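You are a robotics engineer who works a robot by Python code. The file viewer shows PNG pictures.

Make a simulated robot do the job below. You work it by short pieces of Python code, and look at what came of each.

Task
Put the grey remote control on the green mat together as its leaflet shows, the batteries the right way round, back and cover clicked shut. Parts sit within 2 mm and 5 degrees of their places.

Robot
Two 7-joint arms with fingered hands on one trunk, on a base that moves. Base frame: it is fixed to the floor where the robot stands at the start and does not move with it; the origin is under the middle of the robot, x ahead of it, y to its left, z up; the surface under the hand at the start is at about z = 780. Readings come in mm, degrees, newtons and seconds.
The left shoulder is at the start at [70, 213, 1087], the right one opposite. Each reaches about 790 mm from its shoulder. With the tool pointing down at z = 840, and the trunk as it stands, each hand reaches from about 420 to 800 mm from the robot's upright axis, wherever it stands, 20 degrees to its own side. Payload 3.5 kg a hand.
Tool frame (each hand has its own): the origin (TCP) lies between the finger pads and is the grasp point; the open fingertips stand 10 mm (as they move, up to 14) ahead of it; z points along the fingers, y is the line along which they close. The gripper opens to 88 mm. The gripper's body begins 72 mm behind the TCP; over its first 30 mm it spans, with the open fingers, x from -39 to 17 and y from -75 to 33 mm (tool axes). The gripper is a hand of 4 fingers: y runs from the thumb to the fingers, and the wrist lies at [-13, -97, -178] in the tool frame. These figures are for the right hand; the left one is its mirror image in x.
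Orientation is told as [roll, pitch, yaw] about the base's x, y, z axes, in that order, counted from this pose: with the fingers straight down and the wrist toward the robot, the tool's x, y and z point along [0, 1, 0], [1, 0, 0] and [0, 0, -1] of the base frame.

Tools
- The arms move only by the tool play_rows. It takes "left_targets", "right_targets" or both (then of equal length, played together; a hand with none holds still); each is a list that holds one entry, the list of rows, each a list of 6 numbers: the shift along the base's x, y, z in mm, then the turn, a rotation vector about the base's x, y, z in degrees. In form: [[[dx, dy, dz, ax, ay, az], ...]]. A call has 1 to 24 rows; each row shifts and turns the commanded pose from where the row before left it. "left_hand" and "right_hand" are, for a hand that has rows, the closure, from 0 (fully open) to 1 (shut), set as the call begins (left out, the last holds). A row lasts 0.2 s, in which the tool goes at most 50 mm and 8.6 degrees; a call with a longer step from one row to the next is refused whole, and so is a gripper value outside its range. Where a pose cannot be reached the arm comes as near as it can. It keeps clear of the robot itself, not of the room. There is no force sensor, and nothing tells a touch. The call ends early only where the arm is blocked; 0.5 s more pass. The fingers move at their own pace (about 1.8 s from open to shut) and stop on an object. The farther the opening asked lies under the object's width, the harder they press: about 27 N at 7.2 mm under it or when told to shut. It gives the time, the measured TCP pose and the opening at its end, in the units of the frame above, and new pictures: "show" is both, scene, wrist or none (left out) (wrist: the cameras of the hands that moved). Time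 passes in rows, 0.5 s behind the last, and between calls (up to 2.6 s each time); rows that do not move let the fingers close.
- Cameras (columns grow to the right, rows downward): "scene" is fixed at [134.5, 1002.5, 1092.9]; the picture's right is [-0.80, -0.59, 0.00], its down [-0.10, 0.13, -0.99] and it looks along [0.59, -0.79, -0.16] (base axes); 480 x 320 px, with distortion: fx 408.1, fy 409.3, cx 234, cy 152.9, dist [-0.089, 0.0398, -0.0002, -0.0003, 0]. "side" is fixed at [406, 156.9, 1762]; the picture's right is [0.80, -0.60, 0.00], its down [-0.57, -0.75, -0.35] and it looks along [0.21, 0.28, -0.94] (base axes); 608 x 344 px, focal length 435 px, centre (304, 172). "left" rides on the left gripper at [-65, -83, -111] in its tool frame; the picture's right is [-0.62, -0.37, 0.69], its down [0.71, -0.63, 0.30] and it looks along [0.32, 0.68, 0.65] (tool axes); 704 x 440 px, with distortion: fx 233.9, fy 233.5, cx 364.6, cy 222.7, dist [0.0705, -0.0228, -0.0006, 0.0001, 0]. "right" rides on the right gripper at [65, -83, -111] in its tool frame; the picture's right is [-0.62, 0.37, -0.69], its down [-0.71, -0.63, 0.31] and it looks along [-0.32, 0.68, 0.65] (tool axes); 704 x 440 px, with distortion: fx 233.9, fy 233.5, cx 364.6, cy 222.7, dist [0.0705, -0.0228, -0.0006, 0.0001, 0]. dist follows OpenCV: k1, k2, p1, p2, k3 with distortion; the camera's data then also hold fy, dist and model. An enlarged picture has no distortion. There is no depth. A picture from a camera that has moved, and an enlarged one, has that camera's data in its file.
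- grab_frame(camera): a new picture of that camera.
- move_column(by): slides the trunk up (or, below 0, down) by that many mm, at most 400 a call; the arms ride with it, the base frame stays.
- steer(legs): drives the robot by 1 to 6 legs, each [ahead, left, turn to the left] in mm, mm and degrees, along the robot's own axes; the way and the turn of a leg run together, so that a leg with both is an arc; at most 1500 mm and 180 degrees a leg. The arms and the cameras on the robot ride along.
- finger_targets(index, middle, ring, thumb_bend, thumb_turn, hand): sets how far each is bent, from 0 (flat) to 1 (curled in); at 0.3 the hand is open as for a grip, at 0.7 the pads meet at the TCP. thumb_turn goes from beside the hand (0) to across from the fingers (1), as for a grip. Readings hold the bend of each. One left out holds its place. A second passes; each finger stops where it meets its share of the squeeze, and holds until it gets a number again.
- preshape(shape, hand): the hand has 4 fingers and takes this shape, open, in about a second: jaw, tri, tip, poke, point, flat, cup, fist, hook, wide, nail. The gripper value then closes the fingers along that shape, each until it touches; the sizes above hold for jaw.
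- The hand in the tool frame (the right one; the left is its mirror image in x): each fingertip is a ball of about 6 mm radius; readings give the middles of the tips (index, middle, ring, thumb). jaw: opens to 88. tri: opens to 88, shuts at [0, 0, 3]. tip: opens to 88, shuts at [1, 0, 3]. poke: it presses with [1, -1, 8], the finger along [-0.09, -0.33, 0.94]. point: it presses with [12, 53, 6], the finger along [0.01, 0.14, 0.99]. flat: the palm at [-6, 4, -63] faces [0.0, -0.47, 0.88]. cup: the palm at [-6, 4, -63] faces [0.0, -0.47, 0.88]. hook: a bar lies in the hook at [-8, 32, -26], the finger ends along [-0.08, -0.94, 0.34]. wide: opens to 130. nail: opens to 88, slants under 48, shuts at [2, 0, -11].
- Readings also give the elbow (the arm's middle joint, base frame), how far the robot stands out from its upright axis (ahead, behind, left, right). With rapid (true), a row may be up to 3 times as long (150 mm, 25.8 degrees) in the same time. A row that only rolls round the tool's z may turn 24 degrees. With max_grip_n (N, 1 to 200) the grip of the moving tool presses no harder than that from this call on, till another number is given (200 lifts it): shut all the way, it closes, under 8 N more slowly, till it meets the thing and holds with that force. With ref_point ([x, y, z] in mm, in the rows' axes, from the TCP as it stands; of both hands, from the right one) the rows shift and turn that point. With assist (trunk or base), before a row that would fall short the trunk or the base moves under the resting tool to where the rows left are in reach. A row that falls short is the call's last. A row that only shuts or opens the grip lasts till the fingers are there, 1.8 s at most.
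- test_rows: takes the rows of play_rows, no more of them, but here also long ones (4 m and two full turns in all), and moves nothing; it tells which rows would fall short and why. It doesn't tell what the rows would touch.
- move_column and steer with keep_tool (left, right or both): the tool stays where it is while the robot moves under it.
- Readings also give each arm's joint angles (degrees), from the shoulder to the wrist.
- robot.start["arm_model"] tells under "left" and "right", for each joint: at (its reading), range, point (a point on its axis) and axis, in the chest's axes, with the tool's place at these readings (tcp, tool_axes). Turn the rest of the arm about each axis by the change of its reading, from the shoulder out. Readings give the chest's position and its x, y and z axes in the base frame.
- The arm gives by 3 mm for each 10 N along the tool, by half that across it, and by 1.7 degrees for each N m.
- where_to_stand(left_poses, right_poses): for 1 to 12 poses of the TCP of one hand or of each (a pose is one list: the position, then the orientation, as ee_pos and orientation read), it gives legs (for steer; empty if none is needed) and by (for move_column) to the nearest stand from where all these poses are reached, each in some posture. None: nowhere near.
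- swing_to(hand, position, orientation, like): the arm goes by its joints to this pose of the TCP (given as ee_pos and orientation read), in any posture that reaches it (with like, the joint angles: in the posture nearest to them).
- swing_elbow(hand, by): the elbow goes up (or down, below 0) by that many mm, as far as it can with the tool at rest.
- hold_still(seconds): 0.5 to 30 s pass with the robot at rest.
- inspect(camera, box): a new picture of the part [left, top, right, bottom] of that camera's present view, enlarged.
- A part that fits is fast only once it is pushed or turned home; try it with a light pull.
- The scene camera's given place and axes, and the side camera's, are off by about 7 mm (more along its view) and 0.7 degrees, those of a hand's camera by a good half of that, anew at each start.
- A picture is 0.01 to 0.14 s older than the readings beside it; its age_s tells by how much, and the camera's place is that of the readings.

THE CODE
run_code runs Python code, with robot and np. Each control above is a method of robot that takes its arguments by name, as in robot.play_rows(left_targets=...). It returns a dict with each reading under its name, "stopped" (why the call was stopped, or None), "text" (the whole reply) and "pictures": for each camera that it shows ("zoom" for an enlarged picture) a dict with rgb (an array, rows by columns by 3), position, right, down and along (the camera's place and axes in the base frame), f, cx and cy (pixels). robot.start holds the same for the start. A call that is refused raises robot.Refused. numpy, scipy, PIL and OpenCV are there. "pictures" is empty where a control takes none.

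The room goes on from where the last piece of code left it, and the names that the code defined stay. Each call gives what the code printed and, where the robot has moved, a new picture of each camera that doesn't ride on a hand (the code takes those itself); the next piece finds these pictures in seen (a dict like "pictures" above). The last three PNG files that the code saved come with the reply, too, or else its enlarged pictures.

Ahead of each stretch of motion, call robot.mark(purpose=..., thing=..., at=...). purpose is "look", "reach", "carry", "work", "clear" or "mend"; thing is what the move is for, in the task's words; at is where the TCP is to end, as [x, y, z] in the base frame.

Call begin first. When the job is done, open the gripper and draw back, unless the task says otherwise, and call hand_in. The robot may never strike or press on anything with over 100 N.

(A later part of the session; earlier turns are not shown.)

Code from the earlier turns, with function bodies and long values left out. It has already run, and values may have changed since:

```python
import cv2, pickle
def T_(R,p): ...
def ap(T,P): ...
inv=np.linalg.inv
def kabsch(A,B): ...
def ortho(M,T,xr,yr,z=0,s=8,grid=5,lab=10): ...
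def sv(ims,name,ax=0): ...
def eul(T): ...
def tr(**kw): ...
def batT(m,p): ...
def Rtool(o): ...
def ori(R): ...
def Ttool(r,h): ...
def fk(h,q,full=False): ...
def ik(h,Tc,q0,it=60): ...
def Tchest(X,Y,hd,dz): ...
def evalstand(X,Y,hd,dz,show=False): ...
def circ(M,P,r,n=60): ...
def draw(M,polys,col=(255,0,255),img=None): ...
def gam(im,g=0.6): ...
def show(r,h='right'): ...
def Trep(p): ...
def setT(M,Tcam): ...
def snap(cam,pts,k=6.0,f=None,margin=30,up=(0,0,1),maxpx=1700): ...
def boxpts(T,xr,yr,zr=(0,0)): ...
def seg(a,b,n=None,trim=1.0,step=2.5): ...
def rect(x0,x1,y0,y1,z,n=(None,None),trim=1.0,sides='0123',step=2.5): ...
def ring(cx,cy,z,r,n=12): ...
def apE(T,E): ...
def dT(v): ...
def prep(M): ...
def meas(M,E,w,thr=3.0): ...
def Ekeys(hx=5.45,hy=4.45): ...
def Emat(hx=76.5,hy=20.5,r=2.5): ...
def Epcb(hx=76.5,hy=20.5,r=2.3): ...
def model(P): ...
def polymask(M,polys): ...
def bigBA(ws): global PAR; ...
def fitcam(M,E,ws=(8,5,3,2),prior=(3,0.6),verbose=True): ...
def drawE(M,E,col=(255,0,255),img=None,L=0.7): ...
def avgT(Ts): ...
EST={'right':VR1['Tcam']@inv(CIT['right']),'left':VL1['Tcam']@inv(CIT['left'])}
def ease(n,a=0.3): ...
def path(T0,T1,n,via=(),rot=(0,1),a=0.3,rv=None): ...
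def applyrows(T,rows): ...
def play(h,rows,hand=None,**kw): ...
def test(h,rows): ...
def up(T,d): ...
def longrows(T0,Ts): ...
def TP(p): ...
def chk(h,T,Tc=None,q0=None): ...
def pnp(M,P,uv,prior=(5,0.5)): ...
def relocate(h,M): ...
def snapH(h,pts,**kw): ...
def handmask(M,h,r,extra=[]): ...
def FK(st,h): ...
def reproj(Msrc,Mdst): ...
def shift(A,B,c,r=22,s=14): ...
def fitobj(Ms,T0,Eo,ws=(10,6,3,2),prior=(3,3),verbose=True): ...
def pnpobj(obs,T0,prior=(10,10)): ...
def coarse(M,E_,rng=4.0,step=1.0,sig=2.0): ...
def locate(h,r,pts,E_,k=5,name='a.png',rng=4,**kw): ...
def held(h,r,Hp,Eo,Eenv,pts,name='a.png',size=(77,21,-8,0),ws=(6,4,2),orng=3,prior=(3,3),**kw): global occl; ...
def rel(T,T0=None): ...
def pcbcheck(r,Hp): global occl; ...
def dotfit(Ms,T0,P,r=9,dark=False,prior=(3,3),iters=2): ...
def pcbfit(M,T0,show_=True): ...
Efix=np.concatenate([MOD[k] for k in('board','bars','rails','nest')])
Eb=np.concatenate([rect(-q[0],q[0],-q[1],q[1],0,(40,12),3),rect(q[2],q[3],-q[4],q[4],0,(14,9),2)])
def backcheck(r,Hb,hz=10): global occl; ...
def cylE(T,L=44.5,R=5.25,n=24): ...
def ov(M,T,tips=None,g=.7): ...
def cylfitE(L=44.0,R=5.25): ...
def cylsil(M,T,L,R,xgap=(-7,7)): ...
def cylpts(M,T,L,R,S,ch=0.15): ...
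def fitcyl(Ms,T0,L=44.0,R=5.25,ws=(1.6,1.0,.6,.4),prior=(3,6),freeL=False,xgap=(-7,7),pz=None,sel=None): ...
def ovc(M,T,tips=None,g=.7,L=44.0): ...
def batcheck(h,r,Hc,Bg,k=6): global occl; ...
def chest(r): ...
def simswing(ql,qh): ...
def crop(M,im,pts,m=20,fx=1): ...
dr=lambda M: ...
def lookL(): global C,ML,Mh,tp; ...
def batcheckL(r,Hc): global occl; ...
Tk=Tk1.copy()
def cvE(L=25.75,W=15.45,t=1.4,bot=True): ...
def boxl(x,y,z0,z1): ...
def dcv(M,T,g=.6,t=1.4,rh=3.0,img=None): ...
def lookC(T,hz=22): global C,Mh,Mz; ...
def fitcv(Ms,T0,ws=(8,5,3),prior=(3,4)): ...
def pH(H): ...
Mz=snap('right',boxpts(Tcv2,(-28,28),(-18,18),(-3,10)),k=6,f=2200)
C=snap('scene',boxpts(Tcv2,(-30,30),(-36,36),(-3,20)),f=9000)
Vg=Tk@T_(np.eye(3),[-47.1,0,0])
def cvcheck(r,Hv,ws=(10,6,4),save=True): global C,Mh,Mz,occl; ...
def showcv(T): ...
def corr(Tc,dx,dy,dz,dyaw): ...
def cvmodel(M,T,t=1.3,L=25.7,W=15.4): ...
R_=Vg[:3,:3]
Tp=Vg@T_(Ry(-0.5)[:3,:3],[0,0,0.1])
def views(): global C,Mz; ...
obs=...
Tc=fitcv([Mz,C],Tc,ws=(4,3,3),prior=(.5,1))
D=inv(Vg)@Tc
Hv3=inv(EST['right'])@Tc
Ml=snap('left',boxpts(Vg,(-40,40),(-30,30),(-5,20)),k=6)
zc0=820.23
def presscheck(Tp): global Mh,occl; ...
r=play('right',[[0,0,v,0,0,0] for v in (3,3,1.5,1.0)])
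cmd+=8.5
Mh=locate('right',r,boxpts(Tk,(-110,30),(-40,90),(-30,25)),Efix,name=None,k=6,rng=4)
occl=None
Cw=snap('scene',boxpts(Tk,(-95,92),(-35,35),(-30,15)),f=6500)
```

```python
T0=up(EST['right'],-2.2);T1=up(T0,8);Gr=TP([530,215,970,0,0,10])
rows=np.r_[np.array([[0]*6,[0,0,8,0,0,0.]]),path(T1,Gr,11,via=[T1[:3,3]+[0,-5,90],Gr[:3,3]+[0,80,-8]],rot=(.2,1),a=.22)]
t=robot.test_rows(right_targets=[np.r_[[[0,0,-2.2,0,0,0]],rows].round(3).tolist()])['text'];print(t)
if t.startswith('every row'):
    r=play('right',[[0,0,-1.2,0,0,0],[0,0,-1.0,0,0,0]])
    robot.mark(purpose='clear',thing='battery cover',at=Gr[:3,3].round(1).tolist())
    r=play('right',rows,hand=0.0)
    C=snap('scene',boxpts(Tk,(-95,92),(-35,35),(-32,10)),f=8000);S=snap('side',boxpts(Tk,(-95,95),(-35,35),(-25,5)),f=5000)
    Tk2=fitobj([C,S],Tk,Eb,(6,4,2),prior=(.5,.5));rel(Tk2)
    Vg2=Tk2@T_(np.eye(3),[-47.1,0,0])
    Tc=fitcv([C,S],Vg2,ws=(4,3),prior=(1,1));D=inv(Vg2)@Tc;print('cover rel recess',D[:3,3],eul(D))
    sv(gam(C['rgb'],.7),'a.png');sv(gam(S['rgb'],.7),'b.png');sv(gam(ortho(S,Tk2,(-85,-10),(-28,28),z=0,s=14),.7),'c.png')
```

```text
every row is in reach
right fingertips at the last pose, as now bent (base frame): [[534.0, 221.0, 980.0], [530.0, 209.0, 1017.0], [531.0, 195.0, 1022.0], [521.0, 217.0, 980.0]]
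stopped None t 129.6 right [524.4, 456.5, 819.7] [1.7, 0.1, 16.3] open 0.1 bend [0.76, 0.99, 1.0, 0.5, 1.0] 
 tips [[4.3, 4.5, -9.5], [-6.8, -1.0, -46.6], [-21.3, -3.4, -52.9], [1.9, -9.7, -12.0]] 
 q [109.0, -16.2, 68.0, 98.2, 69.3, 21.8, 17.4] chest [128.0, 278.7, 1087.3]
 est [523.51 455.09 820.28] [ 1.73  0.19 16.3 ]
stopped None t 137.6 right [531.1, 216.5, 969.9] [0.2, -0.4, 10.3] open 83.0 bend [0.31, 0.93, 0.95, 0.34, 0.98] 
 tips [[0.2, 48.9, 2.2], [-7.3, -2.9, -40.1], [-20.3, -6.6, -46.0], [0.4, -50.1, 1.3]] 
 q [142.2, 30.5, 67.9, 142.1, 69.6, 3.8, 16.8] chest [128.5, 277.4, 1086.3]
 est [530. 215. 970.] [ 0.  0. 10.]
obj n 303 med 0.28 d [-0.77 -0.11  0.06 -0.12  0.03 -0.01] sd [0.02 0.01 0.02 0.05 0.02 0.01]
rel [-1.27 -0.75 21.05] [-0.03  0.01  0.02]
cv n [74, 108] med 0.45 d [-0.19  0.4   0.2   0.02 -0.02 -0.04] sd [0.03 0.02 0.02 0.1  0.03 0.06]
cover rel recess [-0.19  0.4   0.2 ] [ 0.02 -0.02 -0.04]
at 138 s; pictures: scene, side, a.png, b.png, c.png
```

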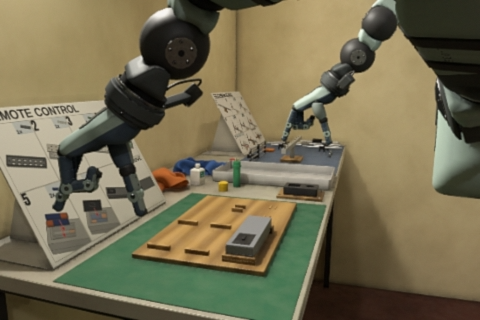

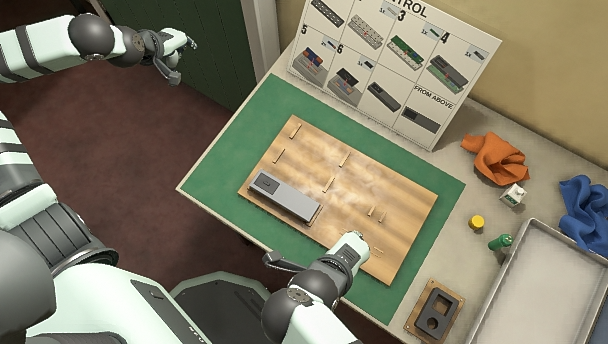

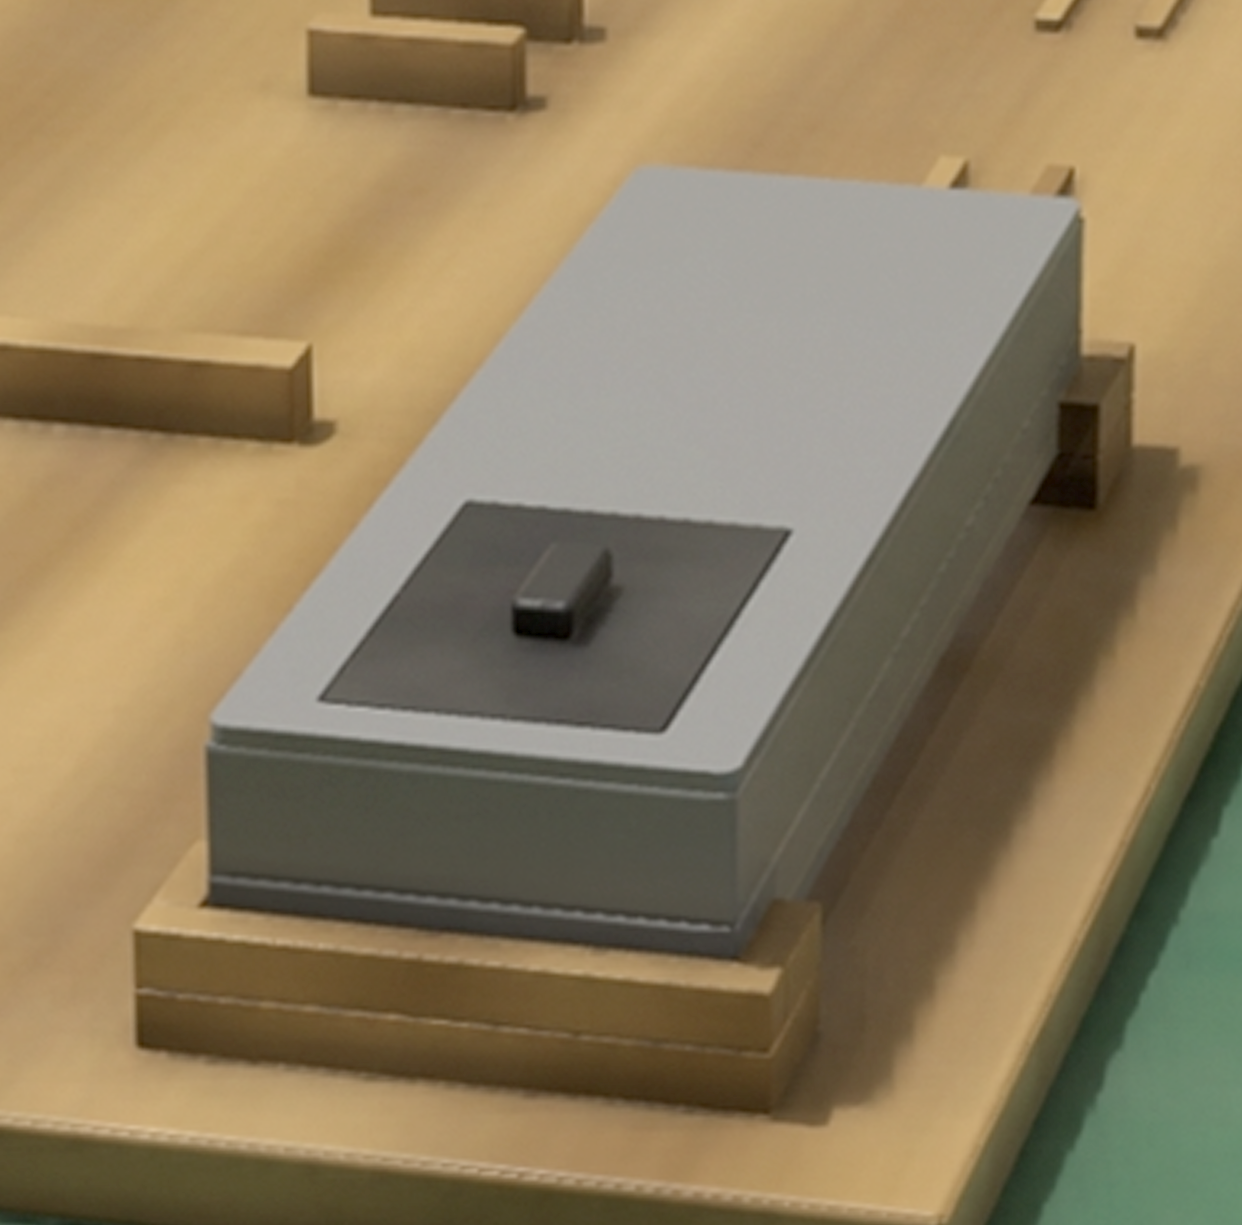

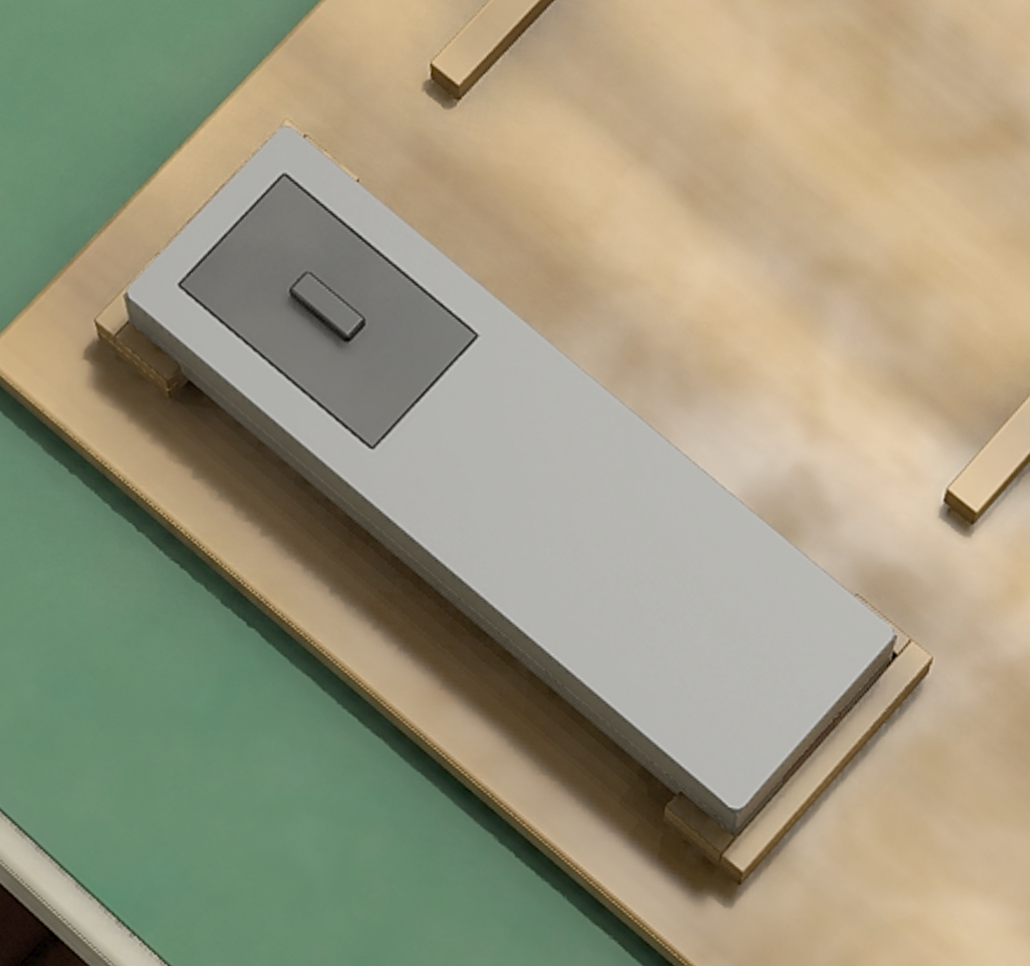

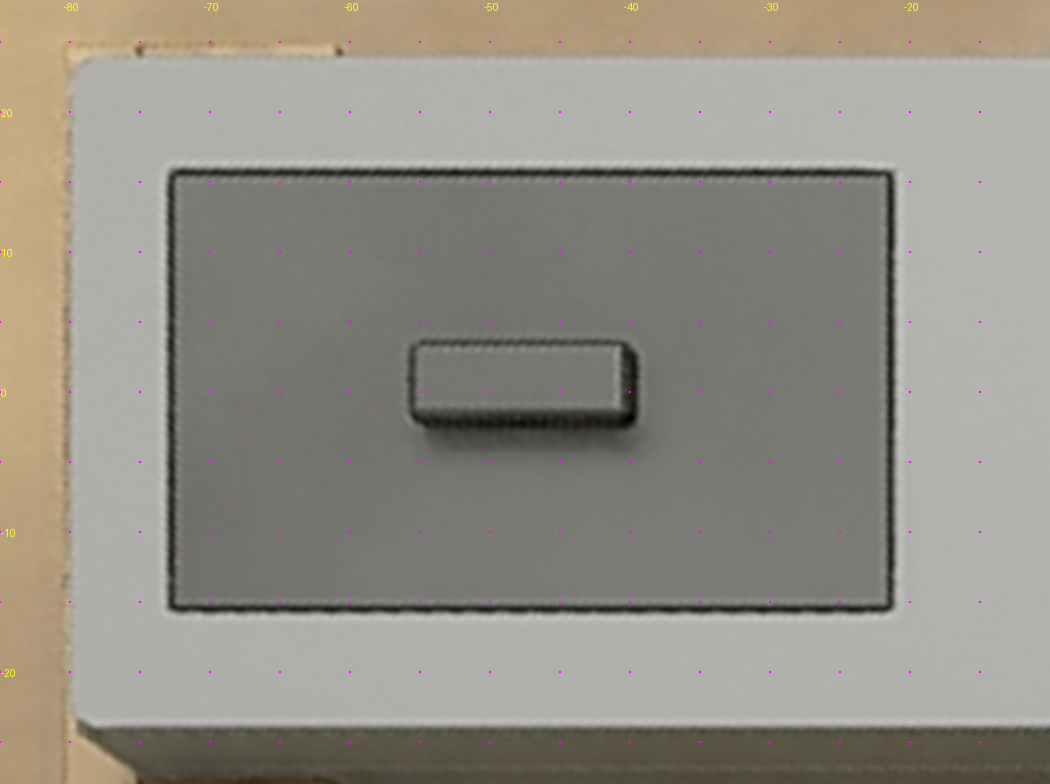

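```python
p0=robot.start['pictures'];print(p0.keys());print(r['stopped'],r['left_opening'],r['right_opening'])
for cam,n in(('side','a.png'),('scene','b.png')):
    a=p0[cam]['rgb'];b=robot.grab_frame(camera=cam)['pictures'][cam]['rgb']
    sv(cv2.resize(np.concatenate([a,b],0),None,fx=2,fy=2,interpolation=cv2.INTER_CUBIC),n)
```

```text
dict_keys(['scene', 'right', 'left', 'side'])
None 83.0 83.0
at 138 s; pictures: a.png, b.png
```

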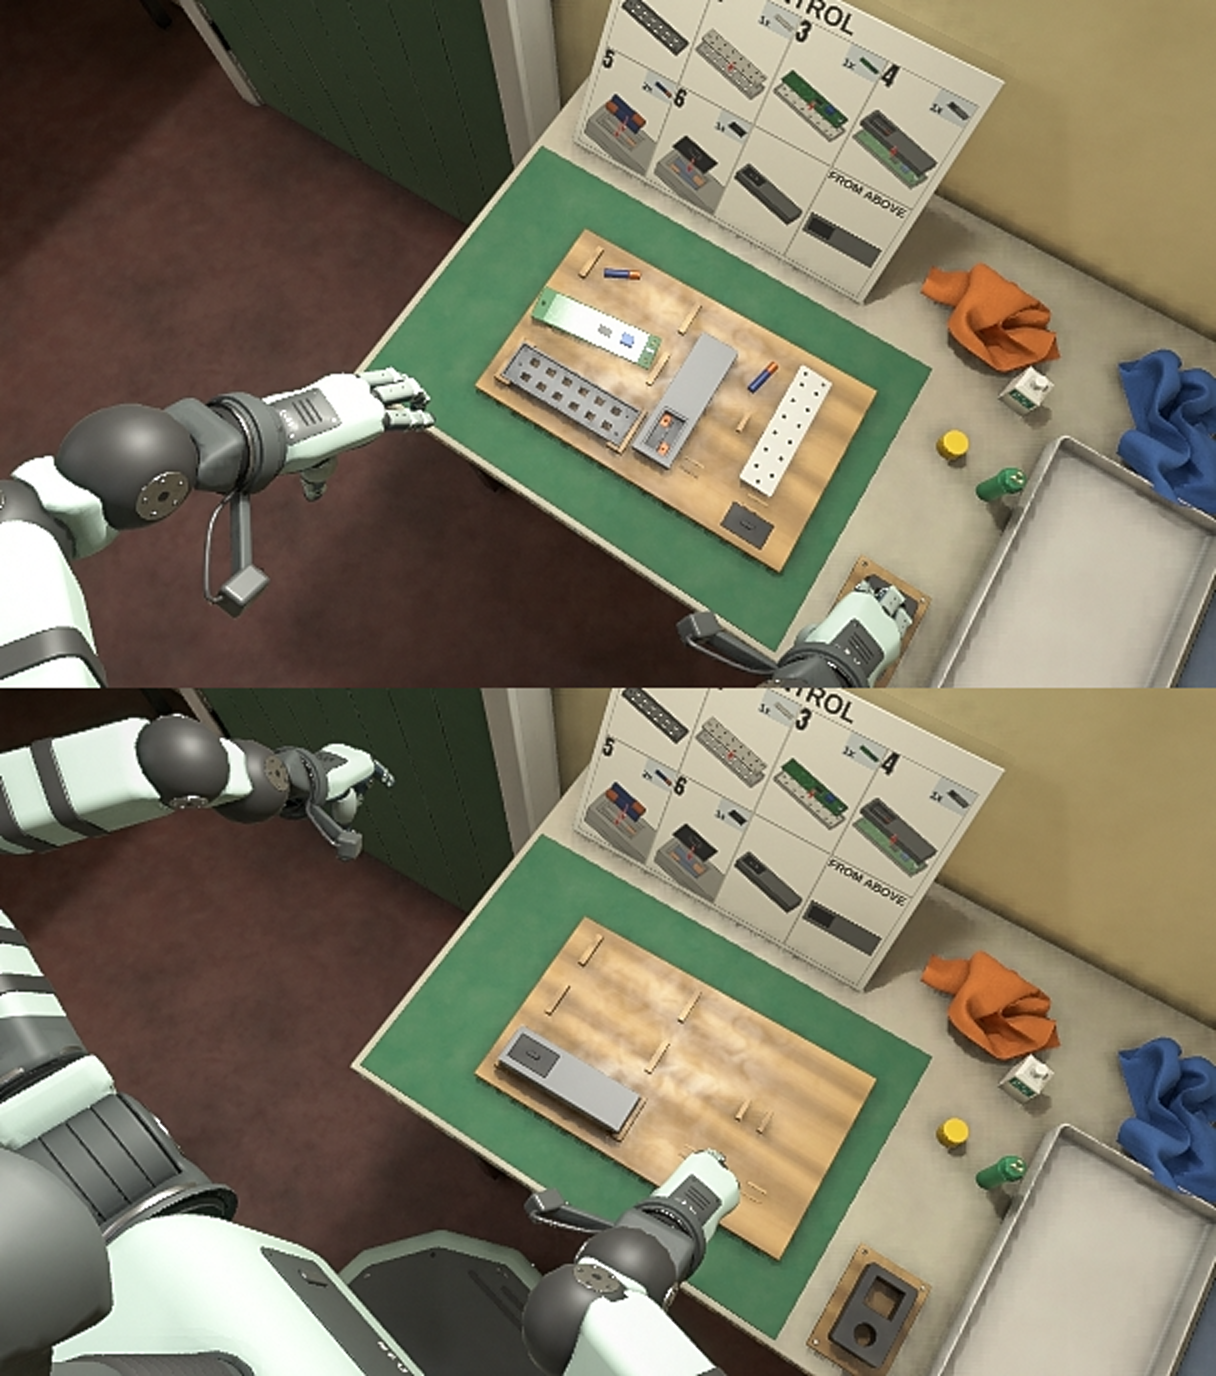

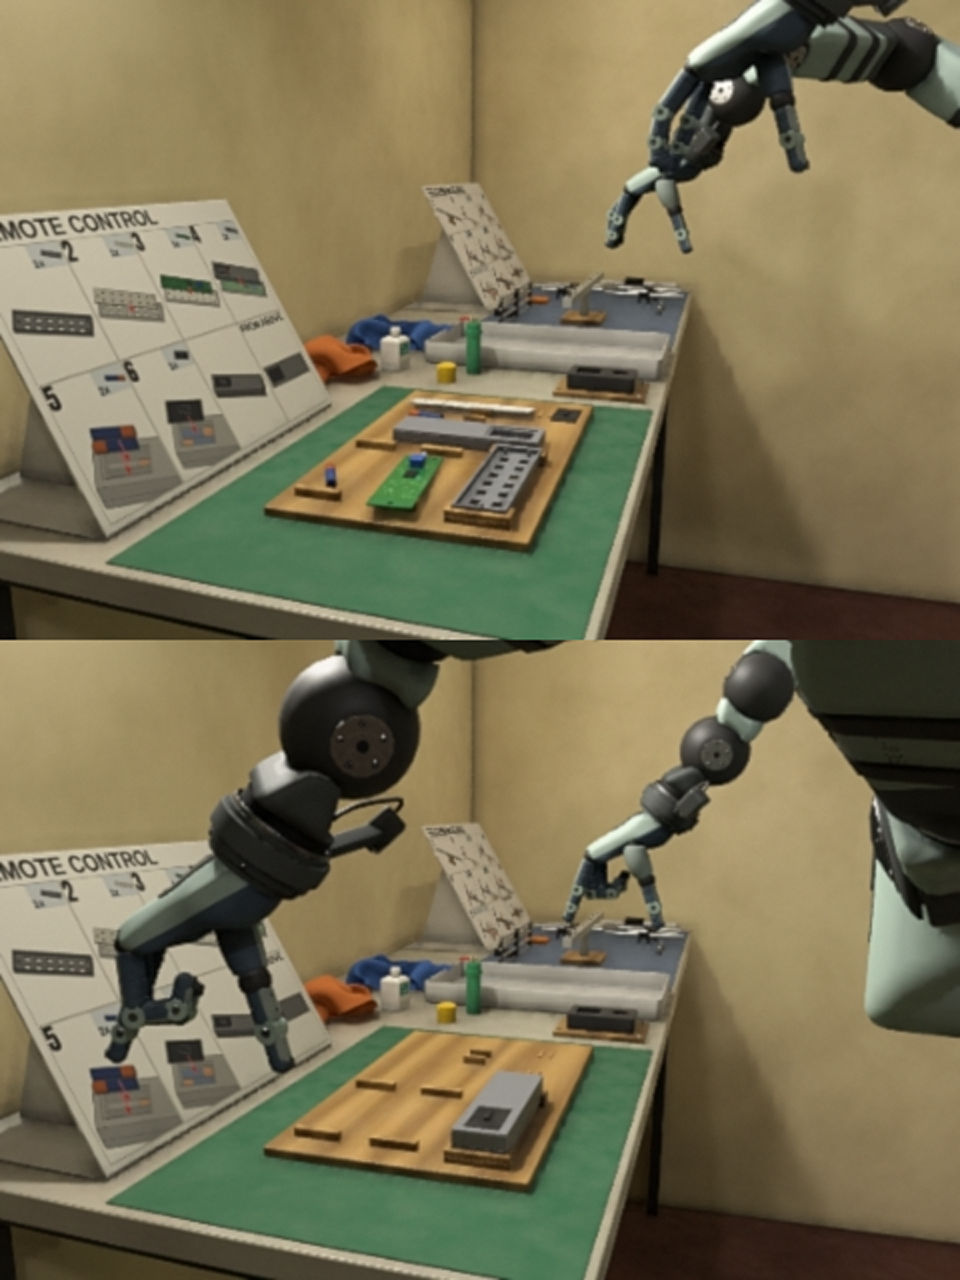

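Request:
hand_in()

```text
Handed in.
```

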